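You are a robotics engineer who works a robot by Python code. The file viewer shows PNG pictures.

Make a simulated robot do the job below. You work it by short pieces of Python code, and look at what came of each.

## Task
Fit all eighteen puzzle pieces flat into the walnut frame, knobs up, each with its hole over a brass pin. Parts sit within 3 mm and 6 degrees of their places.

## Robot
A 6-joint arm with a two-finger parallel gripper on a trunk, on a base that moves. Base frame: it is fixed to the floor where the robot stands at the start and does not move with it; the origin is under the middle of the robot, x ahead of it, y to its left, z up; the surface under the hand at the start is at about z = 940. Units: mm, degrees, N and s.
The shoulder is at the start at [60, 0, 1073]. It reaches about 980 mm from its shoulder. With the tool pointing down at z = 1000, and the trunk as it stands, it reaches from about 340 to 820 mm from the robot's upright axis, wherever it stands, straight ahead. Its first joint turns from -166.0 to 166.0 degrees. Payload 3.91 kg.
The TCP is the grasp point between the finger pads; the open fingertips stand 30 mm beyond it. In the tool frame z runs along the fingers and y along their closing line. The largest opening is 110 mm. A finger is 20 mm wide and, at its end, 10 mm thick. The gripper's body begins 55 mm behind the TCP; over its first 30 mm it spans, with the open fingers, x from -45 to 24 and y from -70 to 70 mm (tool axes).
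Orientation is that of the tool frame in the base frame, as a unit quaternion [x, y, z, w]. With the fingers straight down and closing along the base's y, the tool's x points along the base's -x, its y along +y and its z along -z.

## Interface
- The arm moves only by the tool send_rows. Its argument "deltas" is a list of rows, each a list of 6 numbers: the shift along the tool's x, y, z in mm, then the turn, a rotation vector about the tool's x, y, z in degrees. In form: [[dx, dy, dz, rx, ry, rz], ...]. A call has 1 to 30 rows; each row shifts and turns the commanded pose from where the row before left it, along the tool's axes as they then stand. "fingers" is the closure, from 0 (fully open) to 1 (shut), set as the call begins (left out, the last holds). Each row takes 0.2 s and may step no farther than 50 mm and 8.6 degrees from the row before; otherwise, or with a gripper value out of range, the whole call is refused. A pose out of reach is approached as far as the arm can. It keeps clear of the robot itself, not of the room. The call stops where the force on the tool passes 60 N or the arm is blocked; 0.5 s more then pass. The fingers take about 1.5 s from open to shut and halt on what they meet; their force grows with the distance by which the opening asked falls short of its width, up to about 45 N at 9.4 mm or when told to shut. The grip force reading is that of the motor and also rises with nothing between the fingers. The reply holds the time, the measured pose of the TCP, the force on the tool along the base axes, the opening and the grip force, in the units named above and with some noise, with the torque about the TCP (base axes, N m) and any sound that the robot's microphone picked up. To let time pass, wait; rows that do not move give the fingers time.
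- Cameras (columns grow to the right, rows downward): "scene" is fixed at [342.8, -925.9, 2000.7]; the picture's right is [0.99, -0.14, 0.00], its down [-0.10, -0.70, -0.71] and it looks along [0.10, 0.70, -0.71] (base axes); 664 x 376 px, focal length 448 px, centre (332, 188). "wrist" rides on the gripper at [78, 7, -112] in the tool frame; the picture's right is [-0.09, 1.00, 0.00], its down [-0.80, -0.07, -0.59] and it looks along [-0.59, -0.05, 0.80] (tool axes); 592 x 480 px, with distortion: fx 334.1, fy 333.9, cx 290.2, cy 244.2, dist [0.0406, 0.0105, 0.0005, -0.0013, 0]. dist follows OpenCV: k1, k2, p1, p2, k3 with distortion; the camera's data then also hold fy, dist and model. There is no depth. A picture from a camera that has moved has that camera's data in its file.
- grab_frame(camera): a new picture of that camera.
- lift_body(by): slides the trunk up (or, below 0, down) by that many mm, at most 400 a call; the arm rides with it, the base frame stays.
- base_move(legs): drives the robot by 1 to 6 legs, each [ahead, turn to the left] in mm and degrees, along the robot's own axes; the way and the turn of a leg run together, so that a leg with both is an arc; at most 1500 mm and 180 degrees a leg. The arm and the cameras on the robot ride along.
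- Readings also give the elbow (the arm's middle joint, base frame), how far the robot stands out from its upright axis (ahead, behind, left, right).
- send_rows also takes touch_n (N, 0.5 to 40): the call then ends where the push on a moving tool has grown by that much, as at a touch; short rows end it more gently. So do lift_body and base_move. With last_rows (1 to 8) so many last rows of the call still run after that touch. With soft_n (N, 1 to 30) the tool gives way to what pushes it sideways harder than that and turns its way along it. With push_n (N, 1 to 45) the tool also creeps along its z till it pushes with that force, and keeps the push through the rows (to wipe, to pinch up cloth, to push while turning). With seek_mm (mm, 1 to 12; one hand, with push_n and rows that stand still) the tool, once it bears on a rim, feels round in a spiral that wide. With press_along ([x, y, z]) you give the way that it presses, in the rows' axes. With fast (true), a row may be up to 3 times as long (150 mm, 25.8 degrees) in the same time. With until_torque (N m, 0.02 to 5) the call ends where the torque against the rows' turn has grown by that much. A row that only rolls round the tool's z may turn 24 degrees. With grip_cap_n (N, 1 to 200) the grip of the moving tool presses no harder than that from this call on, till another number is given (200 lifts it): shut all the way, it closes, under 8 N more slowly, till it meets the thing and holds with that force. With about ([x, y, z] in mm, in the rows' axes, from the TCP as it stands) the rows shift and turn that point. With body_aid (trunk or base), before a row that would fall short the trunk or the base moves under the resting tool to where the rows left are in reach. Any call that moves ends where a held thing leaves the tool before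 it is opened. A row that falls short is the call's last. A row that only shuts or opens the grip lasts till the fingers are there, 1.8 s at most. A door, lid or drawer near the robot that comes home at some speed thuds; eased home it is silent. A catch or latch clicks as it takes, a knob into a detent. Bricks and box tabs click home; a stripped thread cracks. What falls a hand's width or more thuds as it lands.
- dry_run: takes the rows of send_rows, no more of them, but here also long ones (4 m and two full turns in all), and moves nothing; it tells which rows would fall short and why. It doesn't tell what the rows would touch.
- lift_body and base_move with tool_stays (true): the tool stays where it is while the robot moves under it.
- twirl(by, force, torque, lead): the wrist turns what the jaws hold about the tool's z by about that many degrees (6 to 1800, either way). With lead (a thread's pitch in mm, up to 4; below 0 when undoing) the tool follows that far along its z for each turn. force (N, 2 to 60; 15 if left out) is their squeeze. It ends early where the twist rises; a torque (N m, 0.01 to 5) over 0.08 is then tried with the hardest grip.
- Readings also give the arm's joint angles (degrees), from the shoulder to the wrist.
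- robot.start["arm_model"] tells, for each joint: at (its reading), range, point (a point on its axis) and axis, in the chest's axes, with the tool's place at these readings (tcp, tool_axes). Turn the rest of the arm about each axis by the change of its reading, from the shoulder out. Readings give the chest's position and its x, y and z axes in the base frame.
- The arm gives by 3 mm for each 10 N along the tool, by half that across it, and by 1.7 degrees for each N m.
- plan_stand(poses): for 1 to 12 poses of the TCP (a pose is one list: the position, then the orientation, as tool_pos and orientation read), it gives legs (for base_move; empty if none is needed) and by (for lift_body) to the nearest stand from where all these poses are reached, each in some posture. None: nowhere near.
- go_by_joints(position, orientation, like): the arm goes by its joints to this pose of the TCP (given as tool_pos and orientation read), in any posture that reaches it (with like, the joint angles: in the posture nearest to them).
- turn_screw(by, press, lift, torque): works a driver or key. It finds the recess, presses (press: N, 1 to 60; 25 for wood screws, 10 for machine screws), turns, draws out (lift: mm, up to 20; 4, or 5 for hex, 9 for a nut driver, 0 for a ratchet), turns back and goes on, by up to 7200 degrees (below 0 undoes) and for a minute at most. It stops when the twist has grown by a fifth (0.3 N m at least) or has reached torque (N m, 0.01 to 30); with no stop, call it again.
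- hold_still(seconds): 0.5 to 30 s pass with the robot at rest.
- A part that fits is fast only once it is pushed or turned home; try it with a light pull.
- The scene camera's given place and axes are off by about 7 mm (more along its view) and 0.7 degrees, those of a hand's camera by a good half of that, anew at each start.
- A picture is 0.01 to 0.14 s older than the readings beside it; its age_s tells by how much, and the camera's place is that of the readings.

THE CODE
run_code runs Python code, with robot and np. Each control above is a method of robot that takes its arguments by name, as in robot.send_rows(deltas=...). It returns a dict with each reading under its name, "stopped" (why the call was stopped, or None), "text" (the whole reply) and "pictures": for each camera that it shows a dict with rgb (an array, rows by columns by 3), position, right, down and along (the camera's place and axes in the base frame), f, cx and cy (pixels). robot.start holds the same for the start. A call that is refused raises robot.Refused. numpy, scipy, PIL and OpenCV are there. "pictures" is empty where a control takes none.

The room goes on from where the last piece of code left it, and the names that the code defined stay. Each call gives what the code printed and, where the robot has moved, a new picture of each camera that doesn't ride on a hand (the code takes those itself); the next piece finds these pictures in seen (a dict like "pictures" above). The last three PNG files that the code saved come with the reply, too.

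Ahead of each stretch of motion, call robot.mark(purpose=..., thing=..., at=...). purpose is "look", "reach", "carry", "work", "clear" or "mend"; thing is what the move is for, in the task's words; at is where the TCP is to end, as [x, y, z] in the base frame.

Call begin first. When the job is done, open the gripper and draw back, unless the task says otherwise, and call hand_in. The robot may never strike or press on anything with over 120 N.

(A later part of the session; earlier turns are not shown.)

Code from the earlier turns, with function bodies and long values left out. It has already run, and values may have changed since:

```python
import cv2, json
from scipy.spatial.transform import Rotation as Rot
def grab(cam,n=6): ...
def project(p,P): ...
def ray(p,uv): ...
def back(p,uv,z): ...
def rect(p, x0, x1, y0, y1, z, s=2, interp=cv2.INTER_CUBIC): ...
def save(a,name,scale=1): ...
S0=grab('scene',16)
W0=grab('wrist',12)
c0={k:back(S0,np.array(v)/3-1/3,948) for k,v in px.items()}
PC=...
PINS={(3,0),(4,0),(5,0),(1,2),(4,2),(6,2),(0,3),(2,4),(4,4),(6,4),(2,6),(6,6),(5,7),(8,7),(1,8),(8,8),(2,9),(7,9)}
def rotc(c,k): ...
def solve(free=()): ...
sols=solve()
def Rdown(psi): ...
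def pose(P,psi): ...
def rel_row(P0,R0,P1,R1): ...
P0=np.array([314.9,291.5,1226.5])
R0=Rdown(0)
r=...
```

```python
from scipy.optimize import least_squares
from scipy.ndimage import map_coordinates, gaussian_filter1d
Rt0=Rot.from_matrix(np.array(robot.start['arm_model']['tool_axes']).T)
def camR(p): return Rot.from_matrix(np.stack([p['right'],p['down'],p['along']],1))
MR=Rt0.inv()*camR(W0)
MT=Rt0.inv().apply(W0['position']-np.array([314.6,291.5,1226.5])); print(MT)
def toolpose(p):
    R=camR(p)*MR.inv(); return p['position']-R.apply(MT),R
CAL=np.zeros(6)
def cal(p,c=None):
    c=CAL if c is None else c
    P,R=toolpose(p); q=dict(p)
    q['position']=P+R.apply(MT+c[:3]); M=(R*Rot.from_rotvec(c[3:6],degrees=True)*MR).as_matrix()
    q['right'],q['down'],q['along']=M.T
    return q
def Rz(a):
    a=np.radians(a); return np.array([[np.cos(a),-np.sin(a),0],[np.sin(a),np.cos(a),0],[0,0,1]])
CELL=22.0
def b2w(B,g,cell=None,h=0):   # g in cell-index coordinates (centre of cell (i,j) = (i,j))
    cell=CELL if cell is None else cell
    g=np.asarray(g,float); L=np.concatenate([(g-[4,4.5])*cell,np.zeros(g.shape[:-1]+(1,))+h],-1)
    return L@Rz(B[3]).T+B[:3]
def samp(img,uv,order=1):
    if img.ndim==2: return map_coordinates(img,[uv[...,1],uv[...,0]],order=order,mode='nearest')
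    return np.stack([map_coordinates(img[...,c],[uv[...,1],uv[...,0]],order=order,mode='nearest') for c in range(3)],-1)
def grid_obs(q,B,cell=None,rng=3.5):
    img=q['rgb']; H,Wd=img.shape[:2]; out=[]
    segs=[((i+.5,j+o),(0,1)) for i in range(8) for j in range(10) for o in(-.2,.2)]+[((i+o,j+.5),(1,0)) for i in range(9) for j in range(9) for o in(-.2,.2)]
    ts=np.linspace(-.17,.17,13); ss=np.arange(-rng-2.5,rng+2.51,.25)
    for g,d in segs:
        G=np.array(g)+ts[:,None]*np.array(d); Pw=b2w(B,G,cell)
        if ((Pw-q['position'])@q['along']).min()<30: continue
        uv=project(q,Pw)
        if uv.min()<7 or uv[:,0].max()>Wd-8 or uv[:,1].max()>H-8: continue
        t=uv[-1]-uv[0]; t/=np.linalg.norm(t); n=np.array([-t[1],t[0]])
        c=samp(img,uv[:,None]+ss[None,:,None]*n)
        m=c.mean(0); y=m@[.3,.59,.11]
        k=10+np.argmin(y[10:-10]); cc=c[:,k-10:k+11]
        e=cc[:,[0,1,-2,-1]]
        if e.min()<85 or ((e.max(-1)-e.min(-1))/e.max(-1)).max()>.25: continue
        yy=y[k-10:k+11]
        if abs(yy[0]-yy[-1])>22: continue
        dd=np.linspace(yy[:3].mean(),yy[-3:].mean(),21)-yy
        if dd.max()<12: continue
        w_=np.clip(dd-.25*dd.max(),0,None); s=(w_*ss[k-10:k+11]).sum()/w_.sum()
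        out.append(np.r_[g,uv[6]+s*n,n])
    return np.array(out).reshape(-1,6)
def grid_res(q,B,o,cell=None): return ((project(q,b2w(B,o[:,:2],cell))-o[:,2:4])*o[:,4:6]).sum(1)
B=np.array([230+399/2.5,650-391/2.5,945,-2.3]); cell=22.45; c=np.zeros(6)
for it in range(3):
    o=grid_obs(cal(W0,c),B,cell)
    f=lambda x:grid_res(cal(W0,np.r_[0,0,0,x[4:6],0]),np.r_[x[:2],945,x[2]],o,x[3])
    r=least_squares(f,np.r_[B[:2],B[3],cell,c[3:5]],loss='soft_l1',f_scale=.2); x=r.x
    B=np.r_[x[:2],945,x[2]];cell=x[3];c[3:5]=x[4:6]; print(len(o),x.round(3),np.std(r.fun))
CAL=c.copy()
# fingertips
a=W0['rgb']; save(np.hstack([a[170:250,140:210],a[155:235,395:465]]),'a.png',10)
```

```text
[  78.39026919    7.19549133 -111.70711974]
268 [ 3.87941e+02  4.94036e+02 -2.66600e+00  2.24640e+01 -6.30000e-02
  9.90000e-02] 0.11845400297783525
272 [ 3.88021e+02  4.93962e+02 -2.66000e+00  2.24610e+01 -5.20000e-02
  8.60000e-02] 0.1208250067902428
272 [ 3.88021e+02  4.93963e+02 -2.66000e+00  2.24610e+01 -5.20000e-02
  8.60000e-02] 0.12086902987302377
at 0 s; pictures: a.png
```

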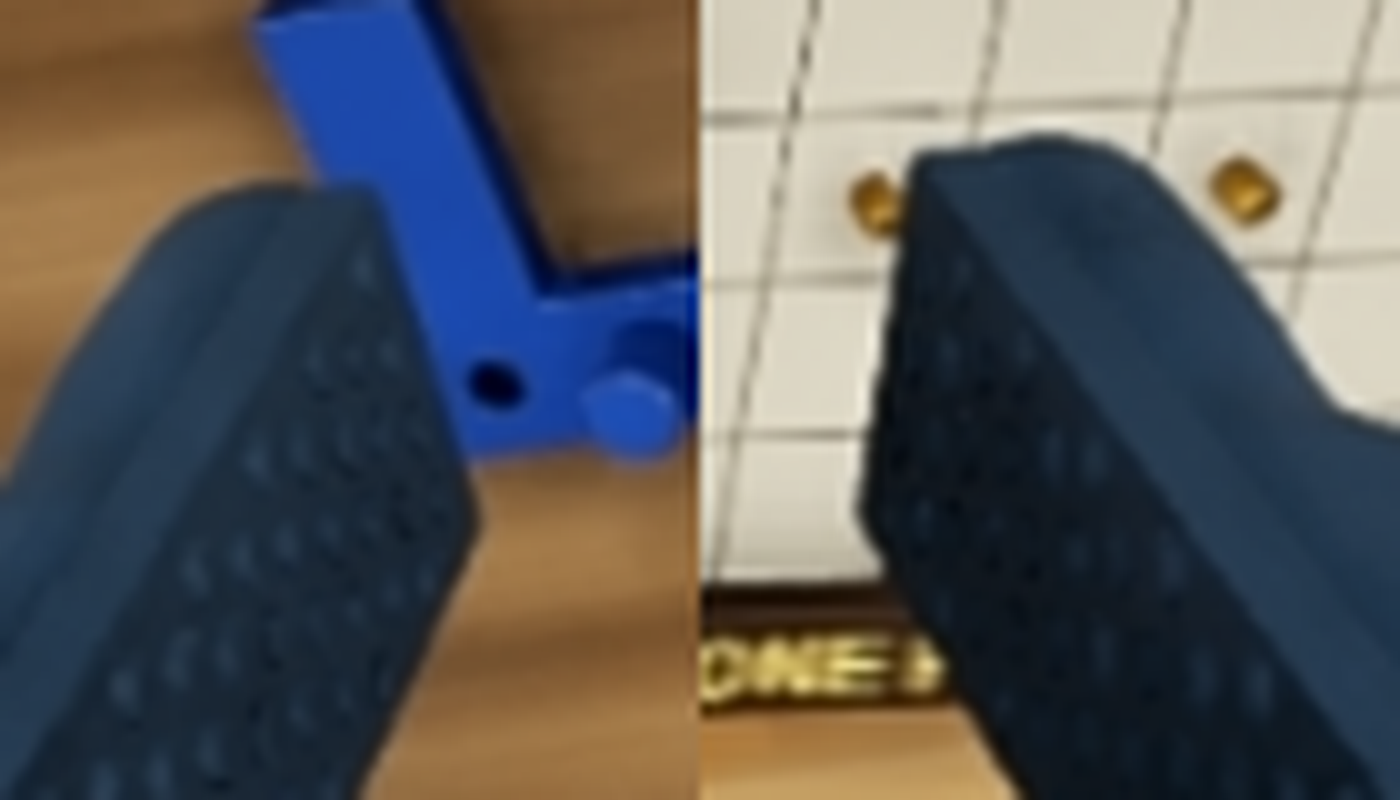

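```python
FT=np.array([[10,-55,30],[-10,-55,30],[10,55,30],[-10,55,30.]]); FU=np.array([[176.7,188.1],[187.8,221.5],[416.0,170.0],[410.3,206.0]])
Pt,Rt=toolpose(W0)
print(project(cal(W0),Pt+Rt.apply(FT)).round(1))
r=least_squares(lambda x:(project(cal(W0,np.r_[x[:3],CAL[3:5],x[3]]),Pt+Rt.apply(FT))-FU).ravel(),np.zeros(4)); print(r.x,r.fun.round(2))
CAL=np.r_[r.x[:3],CAL[3:5],r.x[3]]
GEO=dict(ins=.5,th=10.,kr=6.5,kh=18.,hr=4.)
def outline(n):
    cells=set(PC[n][1]); E=[]
    for (x,y) in cells:
        for d in((1,0),(-1,0),(0,1),(0,-1)):
            if (x+d[0],y+d[1]) not in cells: E.append((np.array([x+d[0]/2,y+d[1]/2]),np.array(d,float)))
    return E
# a model point: [gx,gy,nx,ny,kind]; kind 0 top edge, 1 bottom edge, 2 hole rim, 3 knob top rim
def mpts(m,G=None,cell=None):
    G=GEO if G is None else G; cell=CELL if cell is None else cell
    k=m[...,4].astype(int)
    off=np.array([-G['ins'],-G['ins'],G['hr'],G['kr']])[k]; z=np.array([0,-G['th'],0,G['kh']])[k]
    return np.concatenate([m[...,:2]*cell+m[...,2:4]*off[...,None],z[...,None]],-1)
def pR(X):
    M=Rz(X[3])
    if len(X)>4: M=Rot.from_rotvec([X[4],X[5],0],degrees=True).as_matrix()@M
    return M
def p2w(X,L): return L@pR(X).T+np.asarray(X[:3])
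def draw(q,items,name,box=None,sc=4,B=None,gam=1,pts=None):
    img=q['rgb']; polys=[]
    for n,X in items:
        for g,d in outline(n):
            t=np.array([-d[1],d[0]])
            for k in (0,1):
                m=np.array([np.r_[g+t*s,d,k] for s in(-.47,.47)]); Pw=p2w(X,mpts(m))
                if k==1 and (q['position']-Pw[0])@(pR(X)@np.r_[d,0])<0: continue
                polys.append((project(q,Pw),(255,255,255) if k==0 else (255,255,0)))
        an=np.linspace(0,2*np.pi,33)
        for k,g in((2,PC[n][1][0]),(3,(0,0))):
            polys.append((project(q,p2w(X,mpts(np.array([np.r_[g,np.cos(a),np.sin(a),k] for a in an])))),(255,255,255)))
    if box is None:
        al=np.vstack([p for p,_ in polys]); box=[int(max(0,al[:,0].min()-25)),int(min(img.shape[1],al[:,0].max()+25)),int(max(0,al[:,1].min()-25)),int(min(img.shape[0],al[:,1].max()+25))]
    a=cv2.resize((255*(np.clip(img[box[2]:box[3],box[0]:box[1]],0,255)/255)**gam).astype(np.uint8),None,fx=sc,fy=sc,interpolation=cv2.INTER_CUBIC)
    tf=lambda p:np.round(((p-[box[0],box[2]]+.5)*sc-.5)*16).astype(np.int32)
    for p,c in polys: cv2.polylines(a,[tf(p)],False,c,1,cv2.LINE_AA,4)
    if pts is not None:
        for u in tf(pts): cv2.circle(a,tuple(map(int,u)),28,(255,0,255),-1,cv2.LINE_AA,4)
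    if name: save(a,name)
    return a
def hidden(q,X,Pw,width):
    # hidden by the knob, the fingers or the gripper body
    C=q['position']; h=np.zeros(len(Pw),bool)
    M=pR(X); Cl=(C-X[:3])@M; L=(Pw-X[:3])@M
    for z in np.linspace(0,GEO['kh'],8):
        t=(z-L[:,2])/(Cl[2]-L[:,2]); Q=L+(Cl-L)*t[:,None]
        h|=(np.hypot(Q[:,0],Q[:,1])<GEO['kr']+1.8)&(L[:,2]<1)
    if width is not None:
        P,R=q['tool']; Ct=R.inv().apply(C-P); T=R.inv().apply(Pw-P)
        for z in np.linspace(-55,30,35):
            t=(z-T[:,2])/(Ct[2]-T[:,2]); Q=T+(Ct-T)*t[:,None]; ay=np.abs(Q[:,1])
            thick=np.interp(z,[-55,-8,0,22,30],[30,22,17,16,12])
            h|=(np.abs(Q[:,0])<12.5)&(ay>width/2-1.5)&(ay<width/2+thick)
            if z<-54: h|=(Q[:,0]<26)&(ay<75)
    return h
def piece_obs(q,n,X,rng=2.5,width=None,kinds=(0,1,2,3)):
    img=q['rgb']; H,Wd=img.shape[:2]; out=[]; segs=[]; X=np.asarray(X,float)
    for g,d in outline(n):
        t=np.array([-d[1],d[0]])
        for o in(-.3,-.1,.1,.3):
            for k in(0,1): segs.append(np.array([np.r_[g+t*(o+s),d,k] for s in np.linspace(-.09,.09,7)]))
    for k,g in((2,PC[n][1][0]),(3,(0,0))):
        for a in np.arange(12)*np.pi/6: segs.append(np.array([np.r_[g,np.cos(a+s),np.sin(a+s),k] for s in np.linspace(-.2,.2,7)]))
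    ss=np.arange(-rng-1.5,rng+1.51,.25)
    for m in segs:
        k=int(m[0,4])
        if k not in kinds: continue
        Pw=p2w(X,mpts(m)); uv=project(q,Pw)
        if uv.min()<5 or uv[:,0].max()>Wd-6 or uv[:,1].max()>H-6: continue
        if hidden(q,X,Pw[[0,3,6]],width).any(): continue
        nw=pR(X)@np.r_[m[3,2:4],0]
        t=uv[-1]-uv[0]; t/=np.linalg.norm(t); nn=np.array([-t[1],t[0]])
        if (project(q,Pw[3]+nw)-uv[3])@nn<0: nn=-nn
        lo,hi=-rng,rng; facing=(q['position']-Pw[3])@nw>0
        if k<2 and facing:
            sw=abs((project(q,Pw[3]+[0,0,GEO['th']*(1 if k else -1)])-uv[3])@nn)
            if sw<2.5: continue
            if k==0: hi=min(hi,sw*.5)
            else: lo=max(lo,-sw*.5)
        if k==1:
            if not facing: continue
            M=pR(X); Cl=(q['position']-X[:3])@M; L=mpts(m[[0,6]]); Q=L+(Cl-L)*((0-L[:,2])/(Cl[2]-L[:,2]))[:,None]
            if any(tuple(np.round(v[:2]/CELL).astype(int)) in PC[n][1] for v in Q): continue
        c=samp(img,uv[:,None]+ss[None,:,None]*nn).mean(0)
        gr=gaussian_filter1d(c,2,axis=0,order=1,mode='nearest')*4; gy=gr@[.3,.59,.11]
        mag=np.sqrt(gy**2+.25*((gr-gy[:,None])**2).sum(1))
        idx=[i for i in range(1,len(ss)-1) if lo<=ss[i]<=hi and mag[i]>=mag[i-1] and mag[i]>mag[i+1]]
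        if not idx: continue
        i=max(idx,key=lambda i:mag[i])
        if mag[i]<4: continue
        s=ss[i]+.25*.5*(mag[i-1]-mag[i+1])/(mag[i-1]-2*mag[i]+mag[i+1])
        out.append(np.r_[m[3],uv[3]+s*nn,nn,mag[i],facing])
    return np.array(out).reshape(-1,11)
def piece_res(q,X,o,G=None,cell=None): return ((project(q,p2w(X,mpts(o[:,:5],G,cell)))-o[:,5:7])*o[:,7:9]).sum(1)
def calq(p,c=None):
    q=cal(p,c); q['tool']=toolpose(p); return q
q=calq(W0)
ini={'Fc':((268.3,145.5),-17),'Zr':((156,97),4),'V':((204.8,206),4)}
items=[];allp=[]
for n,(uv,th) in ini.items():
    X=np.r_[back(q,uv,950),th]
    for rng in(4,3,2,1.5):
        o=piece_obs(q,n,X,rng,110,(0,2)); r=least_squares(lambda x:piece_res(q,x,o),X,loss='soft_l1',f_scale=.3); X=r.x
    r2=least_squares(lambda x:piece_res(q,x[:4],o,dict(GEO,ins=x[4],hr=x[5])),np.r_[X,.5,4],loss='soft_l1',f_scale=.3)
    print(n,X.round(2),len(o),r.fun.std(),r2.x.round(2),r2.fun.std()); items.append((n,X)); allp.append(o[:,5:7])
draw(q,items,'a.png',sc=6,pts=np.vstack(allp))
o=grid_obs(cal(W0,np.r_[0,0,0,CAL[3:5],0]),B,cell)
r=least_squares(lambda x:grid_res(q,x,o),B); B=r.x; print(B,r.fun.std())
```

```text
[[170.3 190.7]
 [182.4 226.3]
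 [408.3 171.4]
 [403.1 209.6]]
[-1.1027001  -3.8688963  -0.4240955  -0.39018103] [ 0.06 -1.24  0.38  1.34 -0.06 -1.19 -0.37  1.28]
Fc [381.19 257.47 944.92 -17.16] 52 0.17784656628126036 [ 3.8014e+02  2.5772e+02  9.4770e+02 -1.7160e+01  6.9000e-01  3.5900e+00] 0.11329585003856509
Zr [314.7  143.91 950.03   5.57] 44 0.13855710998062606 [3.1457e+02 1.4431e+02 9.5103e+02 5.6000e+00 6.1000e-01 3.8700e+00] 0.1227275723252103
V [449.49 165.1  951.73   6.56] 39 0.19575408862764734 [4.4942e+02 1.6531e+02 9.5186e+02 6.7700e+00 4.5000e-01 3.4400e+00] 0.08232790836368095
[384.70636376 487.09445342 953.49527571  -2.27065784] 0.12086407877561632
at 0 s; pictures: a.png
```

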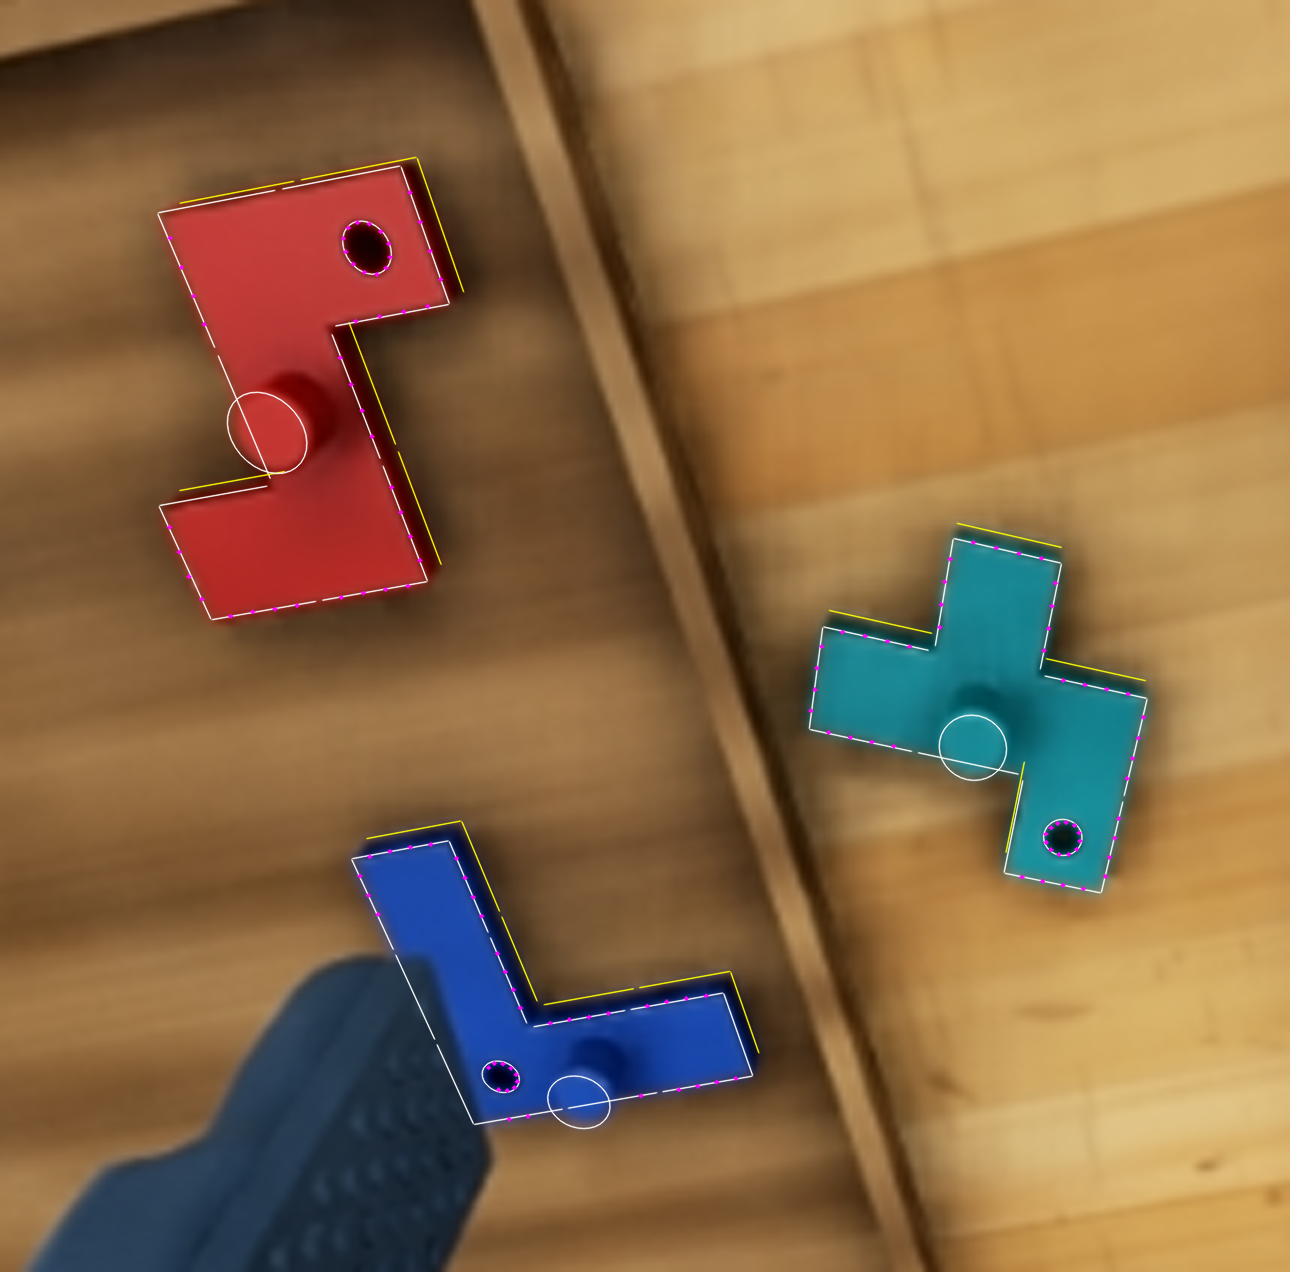

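```python
from scipy.spatial.transform import Slerp
GEO.update(th=8.,ins=.6,hr=3.7,kh=17.)
def here():
    return toolpose(robot.grab_frame(camera='wrist')['pictures']['wrist'])
def Rtool(psi,lean=0):  # lean: wrist leans toward the camera's side, about the closing line
    return Rot.from_euler('z',psi,degrees=True)*Rot.from_euler('y',-lean,degrees=True)*Rot.from_quat([0,1,0,0])
def plan(W,vmax=46,wmax=8.3,acc=.34,blend=25):
    # W rows: x,y,z,psi,lean ; rounded corners, eased ends
    W=np.array(W,float); pts=[W[0]]
    for i in range(1,len(W)-1):
        la=np.linalg.norm((W[i]-W[i-1])[:3]); lb=np.linalg.norm((W[i+1]-W[i])[:3])
        a=W[i]+(W[i-1]-W[i])*min(.45,blend/max(la,1e-6)); b=W[i]+(W[i+1]-W[i])*min(.45,blend/max(lb,1e-6))
        for t in np.linspace(0,1,15): pts.append((1-t)**2*a+2*t*(1-t)*W[i]+t*t*b)
    pts=np.array(pts+[W[-1]]); d=np.diff(pts,axis=0)
    cost=np.maximum(np.linalg.norm(d[:,:3],axis=1)/vmax,np.hypot(d[:,3],d[:,4])/wmax)+1e-9; s=np.r_[0,np.cumsum(cost)]
    for N in range(1,200):
        k=np.arange(N); v=np.minimum(1,np.minimum(k+.8,N-k-.2)*acc)
        if v.sum()>=s[-1]: break
    u=np.r_[0,np.cumsum(v)]/v.sum()*s[-1]
    return np.stack([np.interp(u,s,pts[:,j]) for j in range(5)],1)
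def rows_of(T): return [rel_row(a[:3],Rtool(*a[3:]),b[:3],Rtool(*b[3:])) for a,b in zip(T[:-1],T[1:])]
CMD=np.r_[toolpose(W0)[0],0,0]; LOG=[]
def state(psi_like):
    P,R=here(); y=R.apply([0,1,0]); psi=np.degrees(np.arctan2(-y[0],y[1])); psi=psi_like+(psi-psi_like+180)%360-180
    z=Rot.from_euler('z',-psi,degrees=True).apply(R.apply([0,0,1]))
    return np.r_[P,psi,np.degrees(np.arctan2(z[0],-z[2]))],np.degrees(np.arcsin(z[1]))
def go(W,pk={},**kw):
    global CMD
    T=plan([CMD]+[list(w) for w in W],**pk); rows=rows_of(T)
    for i in range(0,len(rows),30):
        r=robot.send_rows(deltas=rows[i:i+30],**kw)
        if r['stopped']: break
    st,roll=state(T[-1][3]); LOG.append((T[-1],st,{k:v for k,v in r.items() if k!='pictures'}))
    print('rows',len(rows),'t',r['clock'],'stop',r['stopped'],'at',st.round(2),'err',(st-T[-1]).round(2),round(roll,2),'F',r['force'],'w',r['grip_width'],r['finger_force'])
    CMD=T[-1].copy() if not r['stopped'] else st
    return r
np.set_printoptions(suppress=True,linewidth=160)
OPEN=1-22/110
robot.mark(purpose='reach',thing='cyan F puzzle piece',at=[380,258,982])
r=go([[380,258,1110,100,0]],fingers=OPEN); print(r['text'])
W1=grab('wrist',6); save(W1['rgb'],'a.png',2)
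```

```text
rows 15 t 3.3 stop None at [ 380.94  257.8  1110.32   99.64   -0.06] err [ 0.94 -0.2   0.32 -0.36 -0.06] -0.08 F [0.5, 0.1, 0.4] w 22.2 0.1
clock: 3.3
tool_pos: [381.0, 257.4, 1109.0]
orientation: [0.765, -0.644, 0.001, 0.0]
force: [0.5, 0.1, 0.4]
ft_torque: [0.01, -0.02, -0.01]
grip_width: 22.2
finger_force: 0.1
joint angles: [-38.7, 4.9, 0.0, 115.2, -0.1, 59.8, -61.0]
elbow: [115.2, 44.1, 1468.6]
joints allow a turn about the tool's z of: [230.0, -110.0]
trunk travel left (down, up): [-498.0, 112.0]
robot x, y, heading: [1.1, -1.4, 0.0]
stands out: [440.0, 260.0, 314.0, 263.0]
chest position: [2.0, -0.0, 1072.6]
chest axes: [[1.0, 0.0, -0.0002], [0.0, 1.0, 0.0], [0.0002, 0.0, 1.0]]
at 3 s; pictures: scene, a.png
```

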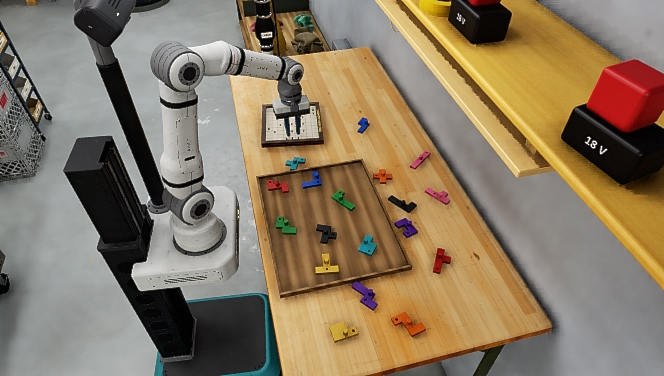

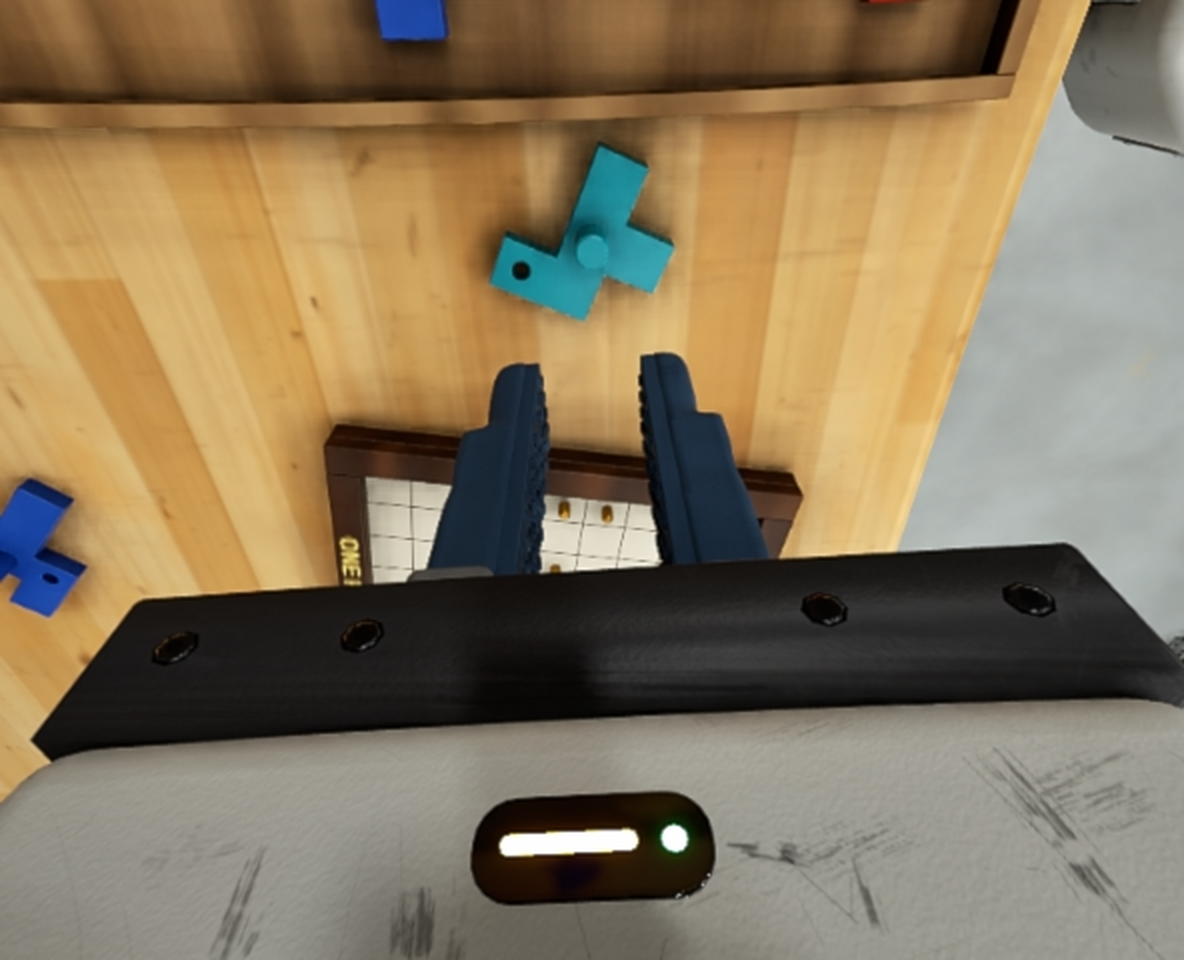

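```python
def fit_piece(p,n,X,width,free=(0,1,2,3),rngs=(6,4,2.5,1.5,1.2),kinds=(0,2),verbose=True):
    q=calq(p); X=np.array(X,float); free=list(free)
    for it,rng in enumerate(rngs):
        o=piece_obs(q,n,X,rng,width,kinds); fr=[i for i in free if i in(0,1,3)] if rng>3 else free
        def f(x):
            Y=X.copy(); Y[fr]=x; return piece_res(q,Y,o)
        r=least_squares(f,X[fr],loss='cauchy' if rng<3 else 'soft_l1',f_scale=.3); X[fr]=r.x
    if verbose: print(' fit',n,X.round(2),'n',len(o),'res',np.median(abs(r.fun)).round(3),r.fun.std().round(3))
    return X,o
def fit_board(p,B0,free=(0,1,2,3),verbose=True):
    q=calq(p); X=np.array(B0,float); free=list(free)
    for rng in(4,2.5):
        o=grid_obs(q,X,rng=rng)
        if len(o)<8: return X,o
        def f(x):
            Y=X.copy(); Y[free]=x; return grid_res(q,Y,o)
        r=least_squares(f,X[free],loss='soft_l1',f_scale=.2); X[free]=r.x
    if verbose: print(' board',X.round(2),'d',(X-B0).round(2),'n',len(o),'res',r.fun.std().round(3))
    return X,o
GO=[];PO=[];POS={}
def add_piece(p,n,X,width,key=None):
    X,o=fit_piece(p,n,X,width); o=piece_obs(calq(p),n,X,1.8,width); key=key or n
    PO.append((p,key,o)); POS.setdefault(key,X); return X
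def add_board(p):
    X,o=fit_board(p,B); GO.append((p,o)); return X
for n,X in items: add_piece(W0,n,X,110)
add_board(W0); add_board(W1)
X=add_piece(W1,'Fc',POS['Fc'],22)
def BA(fixcell=False,apply=True):
    global CAL,B,CELL
    keys=list(dict.fromkeys(k for _,k,_ in PO)); gk=list(GEO)
    x0=np.r_[CAL,B,CELL,[GEO[k] for k in gk],np.concatenate([POS[k][:4] for k in keys])]
    def f(x,parts=False):
        c=x[:6];b=x[6:10];cell=x[10];G=dict(zip(gk,x[11:16]));res=[];cache={}
        def Q(p):
            if id(p) not in cache: cache[id(p)]=cal(p,c)
            return cache[id(p)]
        for p,o in GO: res.append(grid_res(Q(p),b,o,cell))
        for p,k,o in PO:
            i=16+4*keys.index(k); res.append(piece_res(Q(p),x[i:i+4],o,G,cell)*np.where(np.isin(o[:,4],(1,3)),.4,1))
        res.append(np.r_[c[:3]*.05,c[3:]*.3,(c[2]+.42)*1,(cell-22)*(1000 if fixcell else 0)])
        return res if parts else np.concatenate(res)
    r=least_squares(f,x0,loss='soft_l1',f_scale=.2,x_scale='jac'); x=r.x
    print('CAL',x[:6].round(3),'B',x[6:10].round(2),'cell',x[10].round(3),dict(zip(gk,x[11:16].round(2).tolist())))
    print([round(float(np.sqrt(np.mean(v**2))),2) for v in f(x,True)])
    for i,k in enumerate(keys): print(k,x[16+4*i:20+4*i].round(2),end='; ')
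    print()
    if apply:
        CAL=x[:6].copy();B=x[6:10].copy();CELL=x[10];GEO.update(zip(gk,x[11:16]))
        for i,k in enumerate(keys): POS[k]=x[16+4*i:20+4*i].copy()
BA(apply=False); BA(True)
draw(calq(W1),[('Fc',POS['Fc'])],'a.png',sc=7,pts=PO[-1][2][:,5:7])
save(W1['rgb'][160:300,230:380],'b.png',8)
```

```text
fit Fc [380.63 257.61 946.45 -17.22] n 40 res 0.08 0.13
 fit Zr [314.43 144.5  951.5    5.6 ] n 40 res 0.098 0.154
 fit V [446.7  167.1  956.77   6.61] n 33 res 0.098 0.13
 board [384.7  487.09 953.5   -2.27] d [-0.   -0.    0.01  0.  ] n 275 res 0.12
 board [384.9  488.61 953.3   -2.32] d [ 0.19  1.52 -0.19 -0.05] n 26 res 0.118
 fit Fc [379.58 260.34 946.09 -17.11] n 40 res 0.07 0.122
CAL [ 0.321 -2.127 -0.419 -0.1    0.127  0.107] B [385.76 489.27 950.74  -2.78] cell 22.163 {'ins': 0.7, 'th': 8.98, 'kr': 6.17, 'kh': 15.32, 'hr': 3.74}
[0.12, 0.14, 0.14, 0.16, 0.12, 0.17, 0.04]
Fc [378.5  258.39 946.09 -17.68]; Zr [312.01 144.94 948.78   5.17]; V [444.01 167.43 956.31   6.12]; 
CAL [-0.463 -1.84  -0.419 -0.022  0.097  0.105] B [385.69 487.7  953.24  -2.76] cell 22.0 {'ins': 0.71, 'th': 8.88, 'kr': 6.12, 'kh': 15.19, 'hr': 3.71}
[0.12, 0.13, 0.14, 0.16, 0.13, 0.19, 0.04]
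Fc [378.51 258.43 949.   -17.66]; Zr [312.39 145.93 952.17   5.17]; V [443.06 168.45 960.11   6.14];
at 3 s; pictures: a.png, b.png
```

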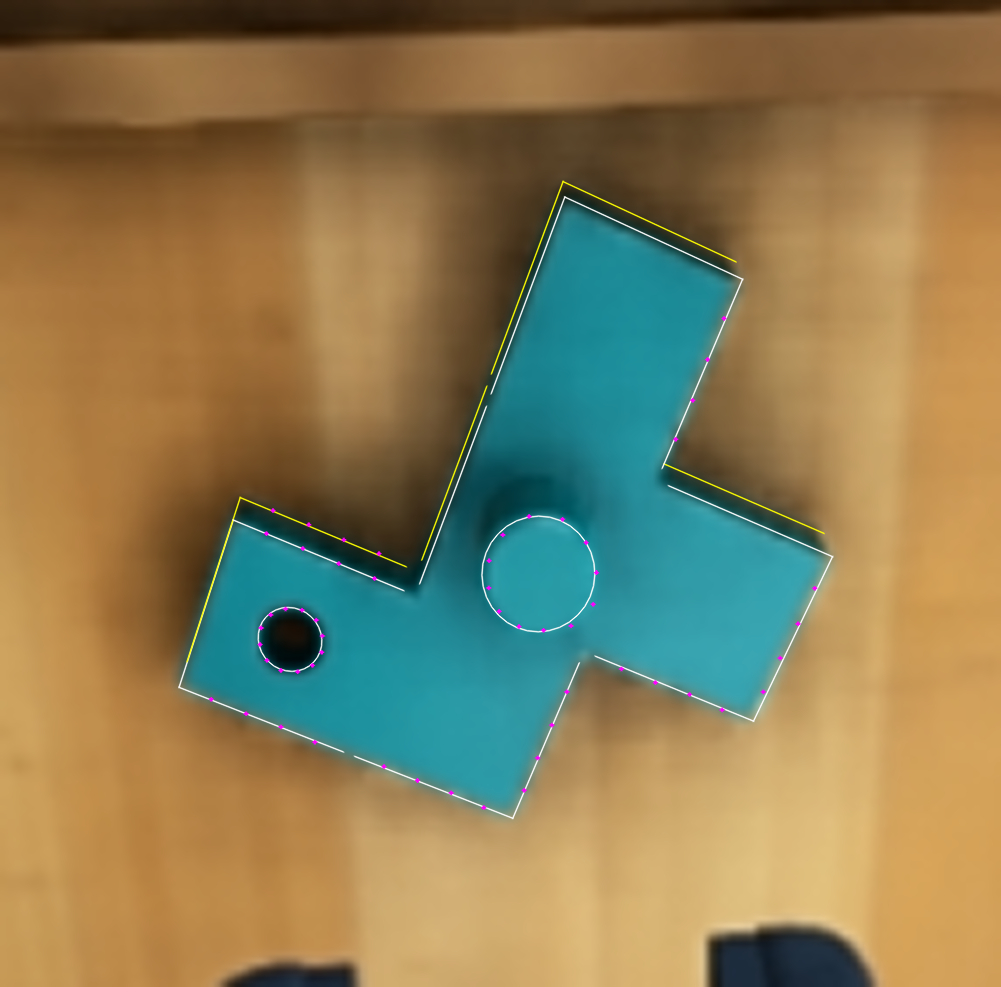

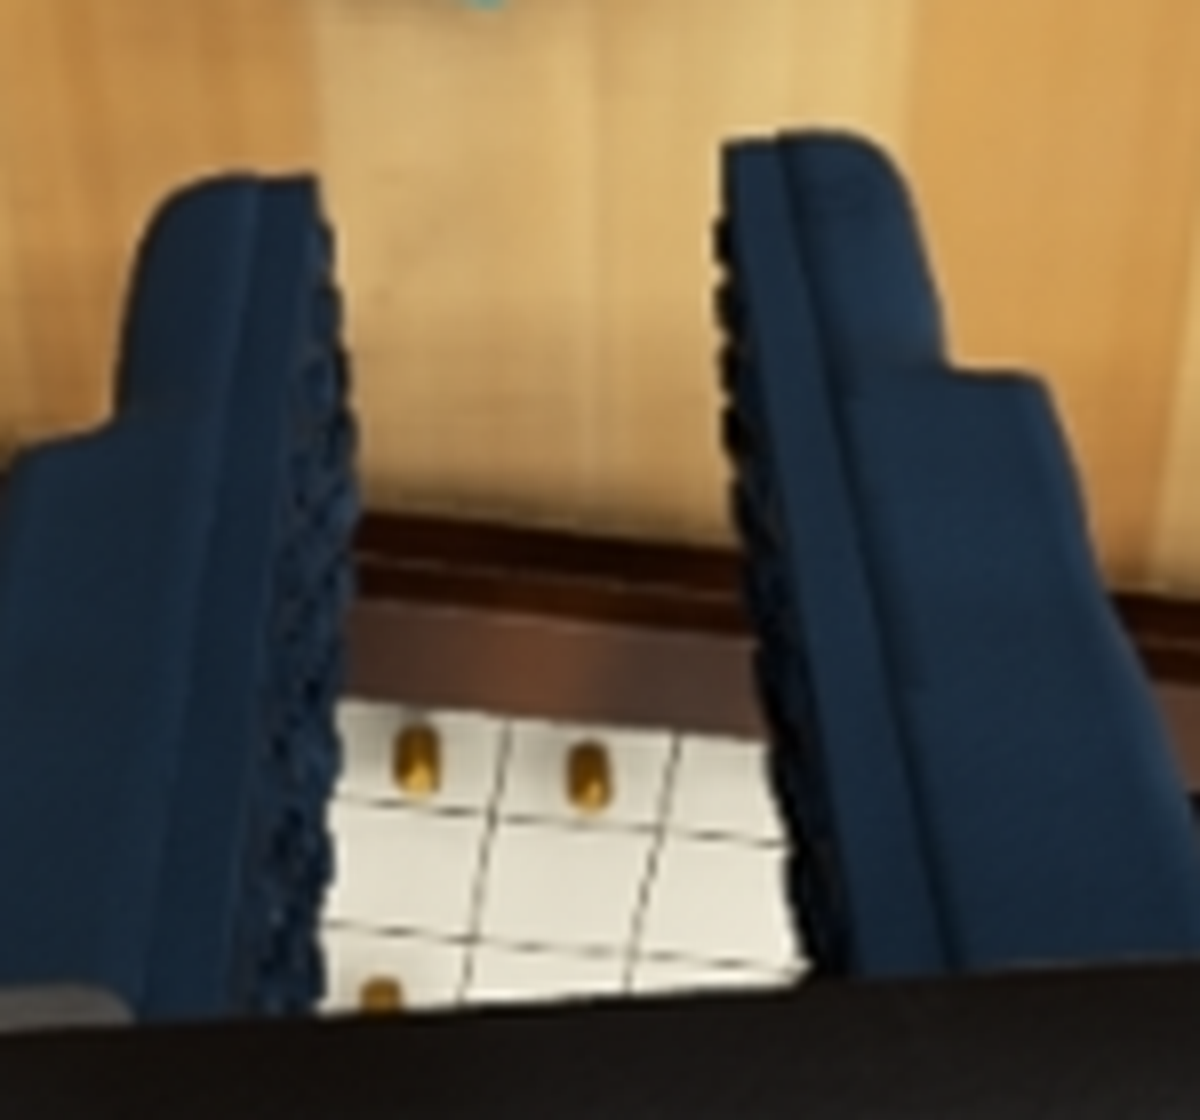

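```python
r=go([[378.5,258.4,1008,120,0]]); print(r['text'])
W2=grab('wrist',6); save(W2['rgb'],'b.png',2)
X=add_piece(W2,'Fc',POS['Fc'],22)
BA(apply=False); BA(True)
draw(calq(W2),[('Fc',POS['Fc'])],'a.png',sc=7,pts=PO[-1][2][:,5:7])
```

```text
rows 5 t 4.8 stop None at [ 378.11  258.98 1004.46  120.07   -0.01] err [-0.39  0.58 -3.54  0.07 -0.01] 0.15 F [-0.5, 0.1, -0.6] w 22.2 0.1
clock: 4.8
tool_pos: [378.8, 259.4, 1006.0]
orientation: [0.866, -0.5, -0.001, 0.001]
force: [-0.5, 0.1, -0.6]
ft_torque: [0.0, 0.03, 0.02]
grip_width: 22.2
finger_force: 0.1
joint angles: [-39.1, 13.3, 0.0, 123.2, 0.1, 43.7, -81.0]
elbow: [161.3, 80.7, 1455.0]
joints allow a turn about the tool's z of: [250.0, -90.0]
trunk travel left (down, up): [-498.0, 112.0]
robot x, y, heading: [1.1, -1.4, 0.0]
stands out: [439.0, 260.0, 318.0, 263.0]
chest position: [1.9, -0.0, 1072.6]
chest axes: [[1.0, 0.0, -0.0001], [0.0, 1.0, 0.0], [0.0001, 0.0, 1.0]]
 fit Fc [377.78 257.14 945.49 -17.67] n 35 res 0.149 0.343
CAL [ 2.327 -9.055 -0.426 -0.396  0.146 -2.299] B [378.15 494.37 944.31  -0.42] cell 22.63 {'ins': 0.74, 'th': 10.0, 'kr': 6.27, 'kh': 15.42, 'hr': 3.91}
[0.16, 0.22, 0.17, 0.15, 0.16, 0.14, 0.29, 0.3]
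Fc [380.44 258.91 938.63 -15.4 ]; Zr [318.03 140.07 939.23   7.61]; V [451.92 168.58 946.98   8.38]; 
CAL [ -2.491 -24.575  -0.438  -0.195  -0.104  -9.662] B [354.38 488.61 954.69   7.02] cell 22.0 {'ins': 0.89, 'th': 9.37, 'kr': 5.99, 'kh': 14.86, 'hr': 3.68}
[0.14, 0.25, 0.16, 0.19, 0.15, 0.35, 0.67, 1.11]
Fc [385.95 261.69 950.44  -8.15]; Zr [339.97 140.02 953.37  14.94]; V [462.07 185.31 965.56  15.74];
at 5 s; pictures: scene, b.png, a.png
```

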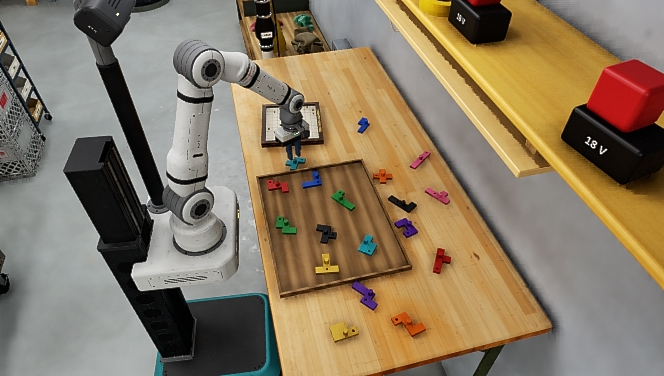

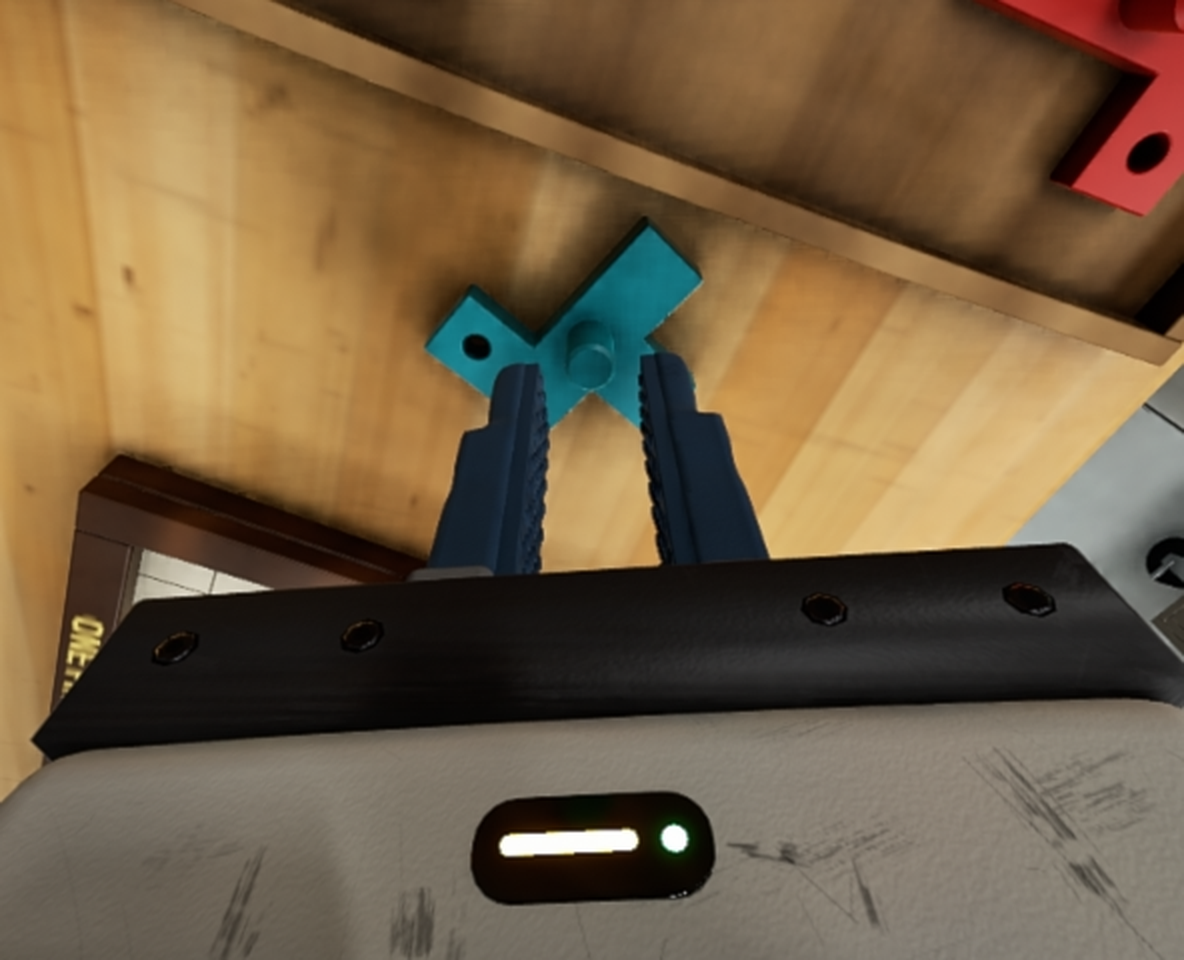

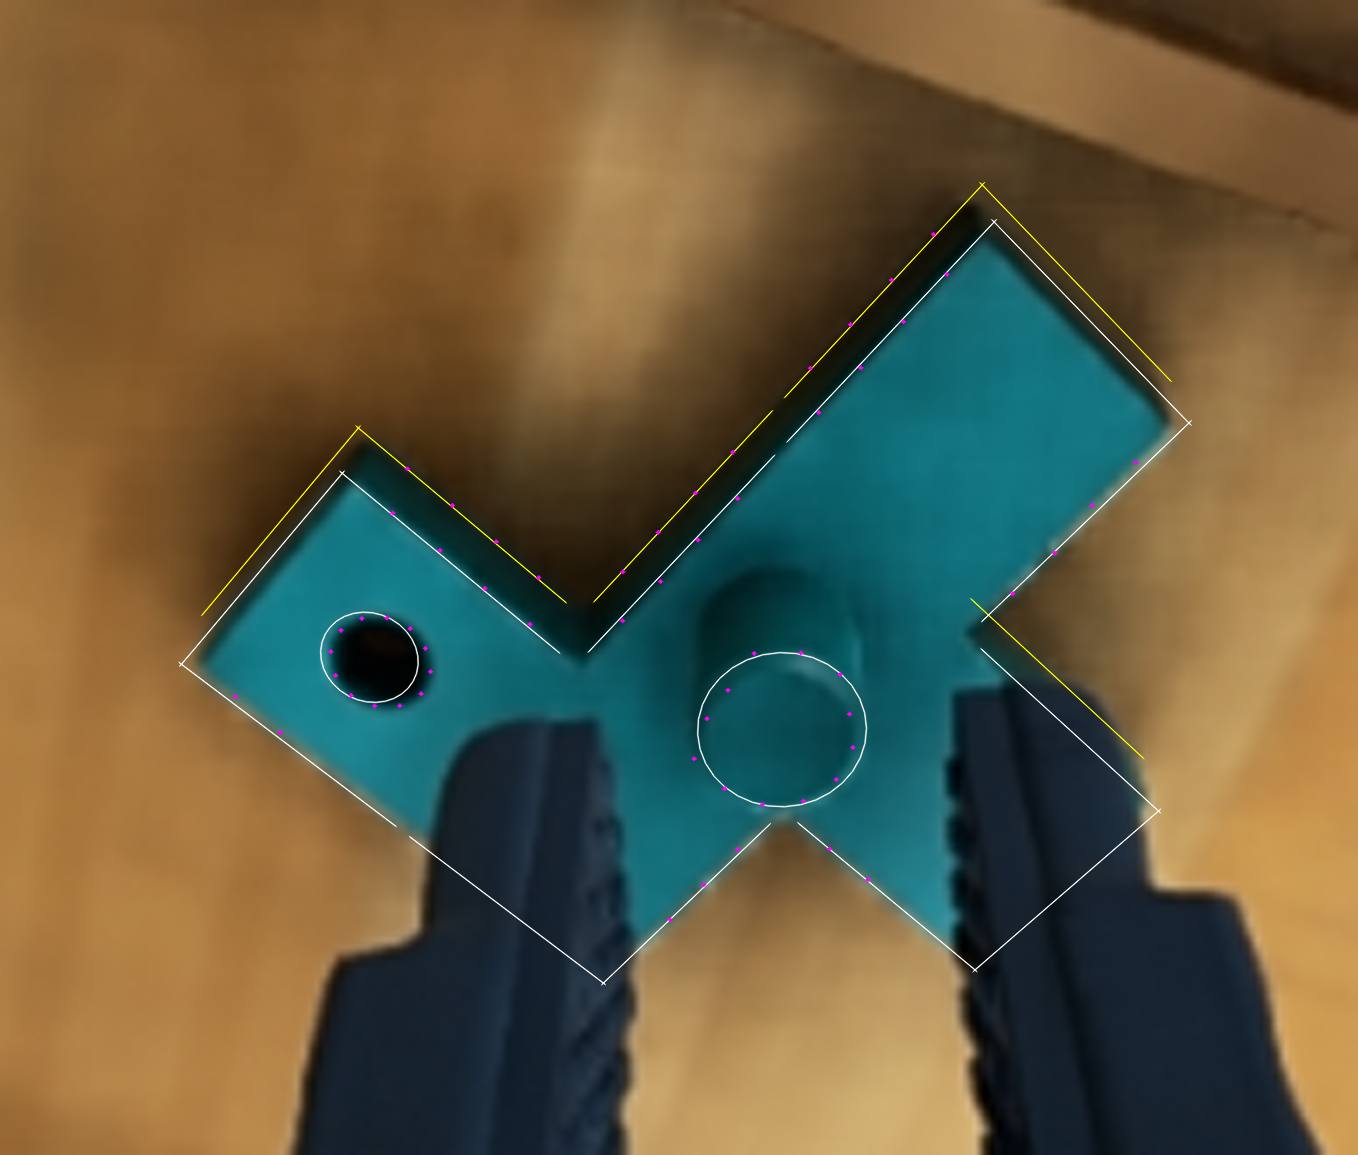

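```python
AM=robot.start['arm_model']
def FK(q):
    P=np.array(AM['tcp']);R=Rt0
    for i in range(6,-1,-1):
        ax=np.array(AM['axis'][i])
        if not ax.any(): continue
        Q=Rot.from_rotvec(ax/np.linalg.norm(ax)*(q[i]-AM['at'][i]),degrees=True); pt=np.array(AM['point'][i])
        P=pt+Q.apply(P-pt);R=Q*R
    return P+[0,0,1072.6],R
def eul(R): return (R*Rot.from_quat([0,1,0,0]).inv()).as_euler('zyx',degrees=True).round(2)
for p,rd in((W0,robot.start),(W1,LOG[0][2]),(W2,LOG[1][2])):
    p['rd']={k:v for k,v in rd.items() if k!='pictures'}
    a=FK(rd['joint angles']); b=toolpose(p)
    print('fk',a[0].round(2),eul(a[1]),'cam',b[0].round(2),eul(b[1]),'tool',rd['tool_pos'],eul(Rot.from_quat(rd['orientation'])))
print(robot.grab_frame(camera='wrist')['pictures']['wrist']['position'],W2['position'])
def rawpose(p):
    R=camR(p)*MR.inv(); return p['position']-R.apply(MT),R
def toolpose(p,d=None):
    if 'base' not in p:
        P,R=rawpose(p)
        if 'rd' in p:
            P=(P+np.array(p['rd']['tool_pos']))/2; R=Rot.concatenate([R,Rot.from_quat(p['rd']['orientation']),FK(p['rd']['joint angles'])[1]]).mean()
        p['base']=(P,R)
    P,R=p['base']; d=p.get('d',np.zeros(6)) if d is None else d
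    return P+d[:3],Rot.from_rotvec(d[3:],degrees=True)*R
def cal(p,c=None,d=None):
    c=CAL if c is None else c
    P,R=toolpose(p,d); q=dict(p)
    q['position']=P+R.apply(MT+c[:3]); M=(R*Rot.from_rotvec(c[3:6],degrees=True)*MR).as_matrix()
    q['right'],q['down'],q['along']=M.T
    return q
TOOLV=dict(W0,base=(np.zeros(3),Rot.identity()))
FT=np.array([[1,-55,30],[-1,-55,30],[1,55,30],[-1,55,30.],[1,-11,30],[1,11,30]]); FU=np.array([[176.7,188.1],[187.8,221.5],[416.0,170.0],[410.3,206.0],[230+317/8-.5,160+175/8-.5],[230+722/8-.5,160+142/8-.5]])
def BA(fixcell=False,apply=True):
    global CAL,B,CELL
    keys=list(dict.fromkeys(k for _,k,_ in PO)); gk=list(GEO)
    V=list({id(e[0]):e[0] for e in GO+PO}.values()); nv=18+4*len(keys)
    x0=np.r_[CAL,B,CELL,[GEO[k] for k in gk],9.4,.5,np.concatenate([POS[k][:4] for k in keys]),np.concatenate([p.get('d',np.zeros(6)) for p in V])]
    def rob(r,s=.25): return np.sign(r)*s*np.sqrt(np.log1p((r/s)**2))
    def f(x,parts=False):
        c=x[:6];b=x[6:10];cell=x[10];G=dict(zip(gk,x[11:16]));res=[];D=x[nv:].reshape(-1,6)
        Q={id(p):cal(p,c,d) for p,d in zip(V,D)}
        for p,o in GO: res.append(rob(grid_res(Q[id(p)],b,o,cell))/.2)
        for p,k,o in PO:
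            i=18+4*keys.index(k); res.append(rob(piece_res(Q[id(p)],x[i:i+4],o,G,cell)*np.where(np.isin(o[:,4],(1,3)),.4,1))/.4)
        F=FT.copy();F[:,0]*=x[16];F[:,1]+=np.sign(F[:,1])*x[17]
        res.append((project(cal(TOOLV,c,np.zeros(6)),F)-FU).ravel()/.4)
        res.append(np.r_[c[:3]/3,c[3:]/.4,(cell-22)*(1000 if fixcell else 0)])
        res.append((D/[.7,.7,.7,.1,.1,.1]).ravel())
        return res if parts else np.concatenate(res)
    r=least_squares(f,x0,x_scale='jac',max_nfev=30); x=r.x
    print('CAL',x[:6].round(3),'B',x[6:10].round(2),'cell',x[10].round(3),dict(zip(gk,x[11:16].round(2).tolist())),x[16:18].round(2))
    print([round(float(np.sqrt(np.mean(v**2))),2) for v in f(x,True)])
    for i,k in enumerate(keys): print(k,x[18+4*i:22+4*i].round(2),end='; ')
    print(); print(x[nv:].reshape(-1,6).round(2))
    if apply:
        CAL=x[:6].copy();B=x[6:10].copy();CELL=x[10];GEO.update(zip(gk,x[11:16]))
        for i,k in enumerate(keys): POS[k]=x[18+4*i:22+4*i].copy()
        for p,d in zip(V,x[nv:].reshape(-1,6)): p['d']=d.copy()
CAL=np.array([-1.1,-3.8,-.4,0,0,-.39]);B=np.array([385,488,953,-2.3]);POS.update(Fc=np.array([379,258,947,-17.3]),Zr=np.array([314,145,952,5.6]),V=np.array([446,167,956,6.6]))
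BA(apply=False); BA(True)
draw(calq(W2),[('Fc',POS['Fc'])],'a.png',sc=7,pts=PO[-1][2][:,5:7])
```

```text
fk [ 315.08  291.4  1226.64] [-0.   -0.07  0.08] cam [ 314.6  291.5 1226.5] [-0.01 -0.01  0.01] tool [315.5, 291.0, 1227.4] [-0.    0.11  0.11]
fk [ 381.11  256.85 1110.23] [99.75 -0.14 -0.  ] cam [ 380.94  257.8  1110.32] [99.64 -0.09 -0.05] tool [381.0, 257.4, 1109.0] [99.82 -0.09 -0.07]
fk [ 378.15  258.87 1005.98] [120.03   0.19  -0.07] cam [ 378.11  258.98 1004.46] [120.07   0.12  -0.08] tool [378.8, 259.4, 1006.0] [120.     0.16  -0.04]
[ 411.4  187.7 1116.2] [ 411.4  187.7 1116.2]
CAL [ 0.071 -3.607 -2.686 -0.013  0.077 -0.335] B [384.83 488.72 953.11  -2.31] cell 22.151 {'ins': 0.74, 'th': 9.49, 'kr': 6.14, 'kh': 14.97, 'hr': 3.79} [9.51 0.96]
[0.53, 0.54, 0.31, 0.31, 0.32, 0.36, 0.49, 0.34, 0.65, 0.41]
Fc [379.53 257.93 948.53 -17.17]; Zr [313.91 144.01 951.46   5.66]; V [445.12 167.82 959.88   6.49]; 
[[-0.23  0.44 -0.51 -0.01  0.    0.01]
 [-0.07 -0.7   0.16 -0.04  0.04 -0.01]
 [ 0.3   0.26  0.36  0.01 -0.    0.  ]]
CAL [-0.014 -3.601 -2.36  -0.01   0.045 -0.333] B [384.62 487.   954.91  -2.32] cell 22.0 {'ins': 0.73, 'th': 9.38, 'kr': 6.1, 'kh': 14.86, 'hr': 3.77} [9.49 0.88]
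[0.53, 0.55, 0.31, 0.31, 0.32, 0.35, 0.5, 0.32, 0.63, 0.56]
Fc [379.39 257.74 950.13 -17.15]; Zr [314.03 144.65 953.4    5.63]; V [444.47 168.17 961.57   6.48]; 
[[ 0.25  0.14 -0.99 -0.03  0.02 -0.01]
 [-0.22 -0.68  0.32 -0.02  0.06  0.01]
 [-0.03  0.55  0.68  0.02  0.    0.  ]]
at 5 s; pictures: a.png
```

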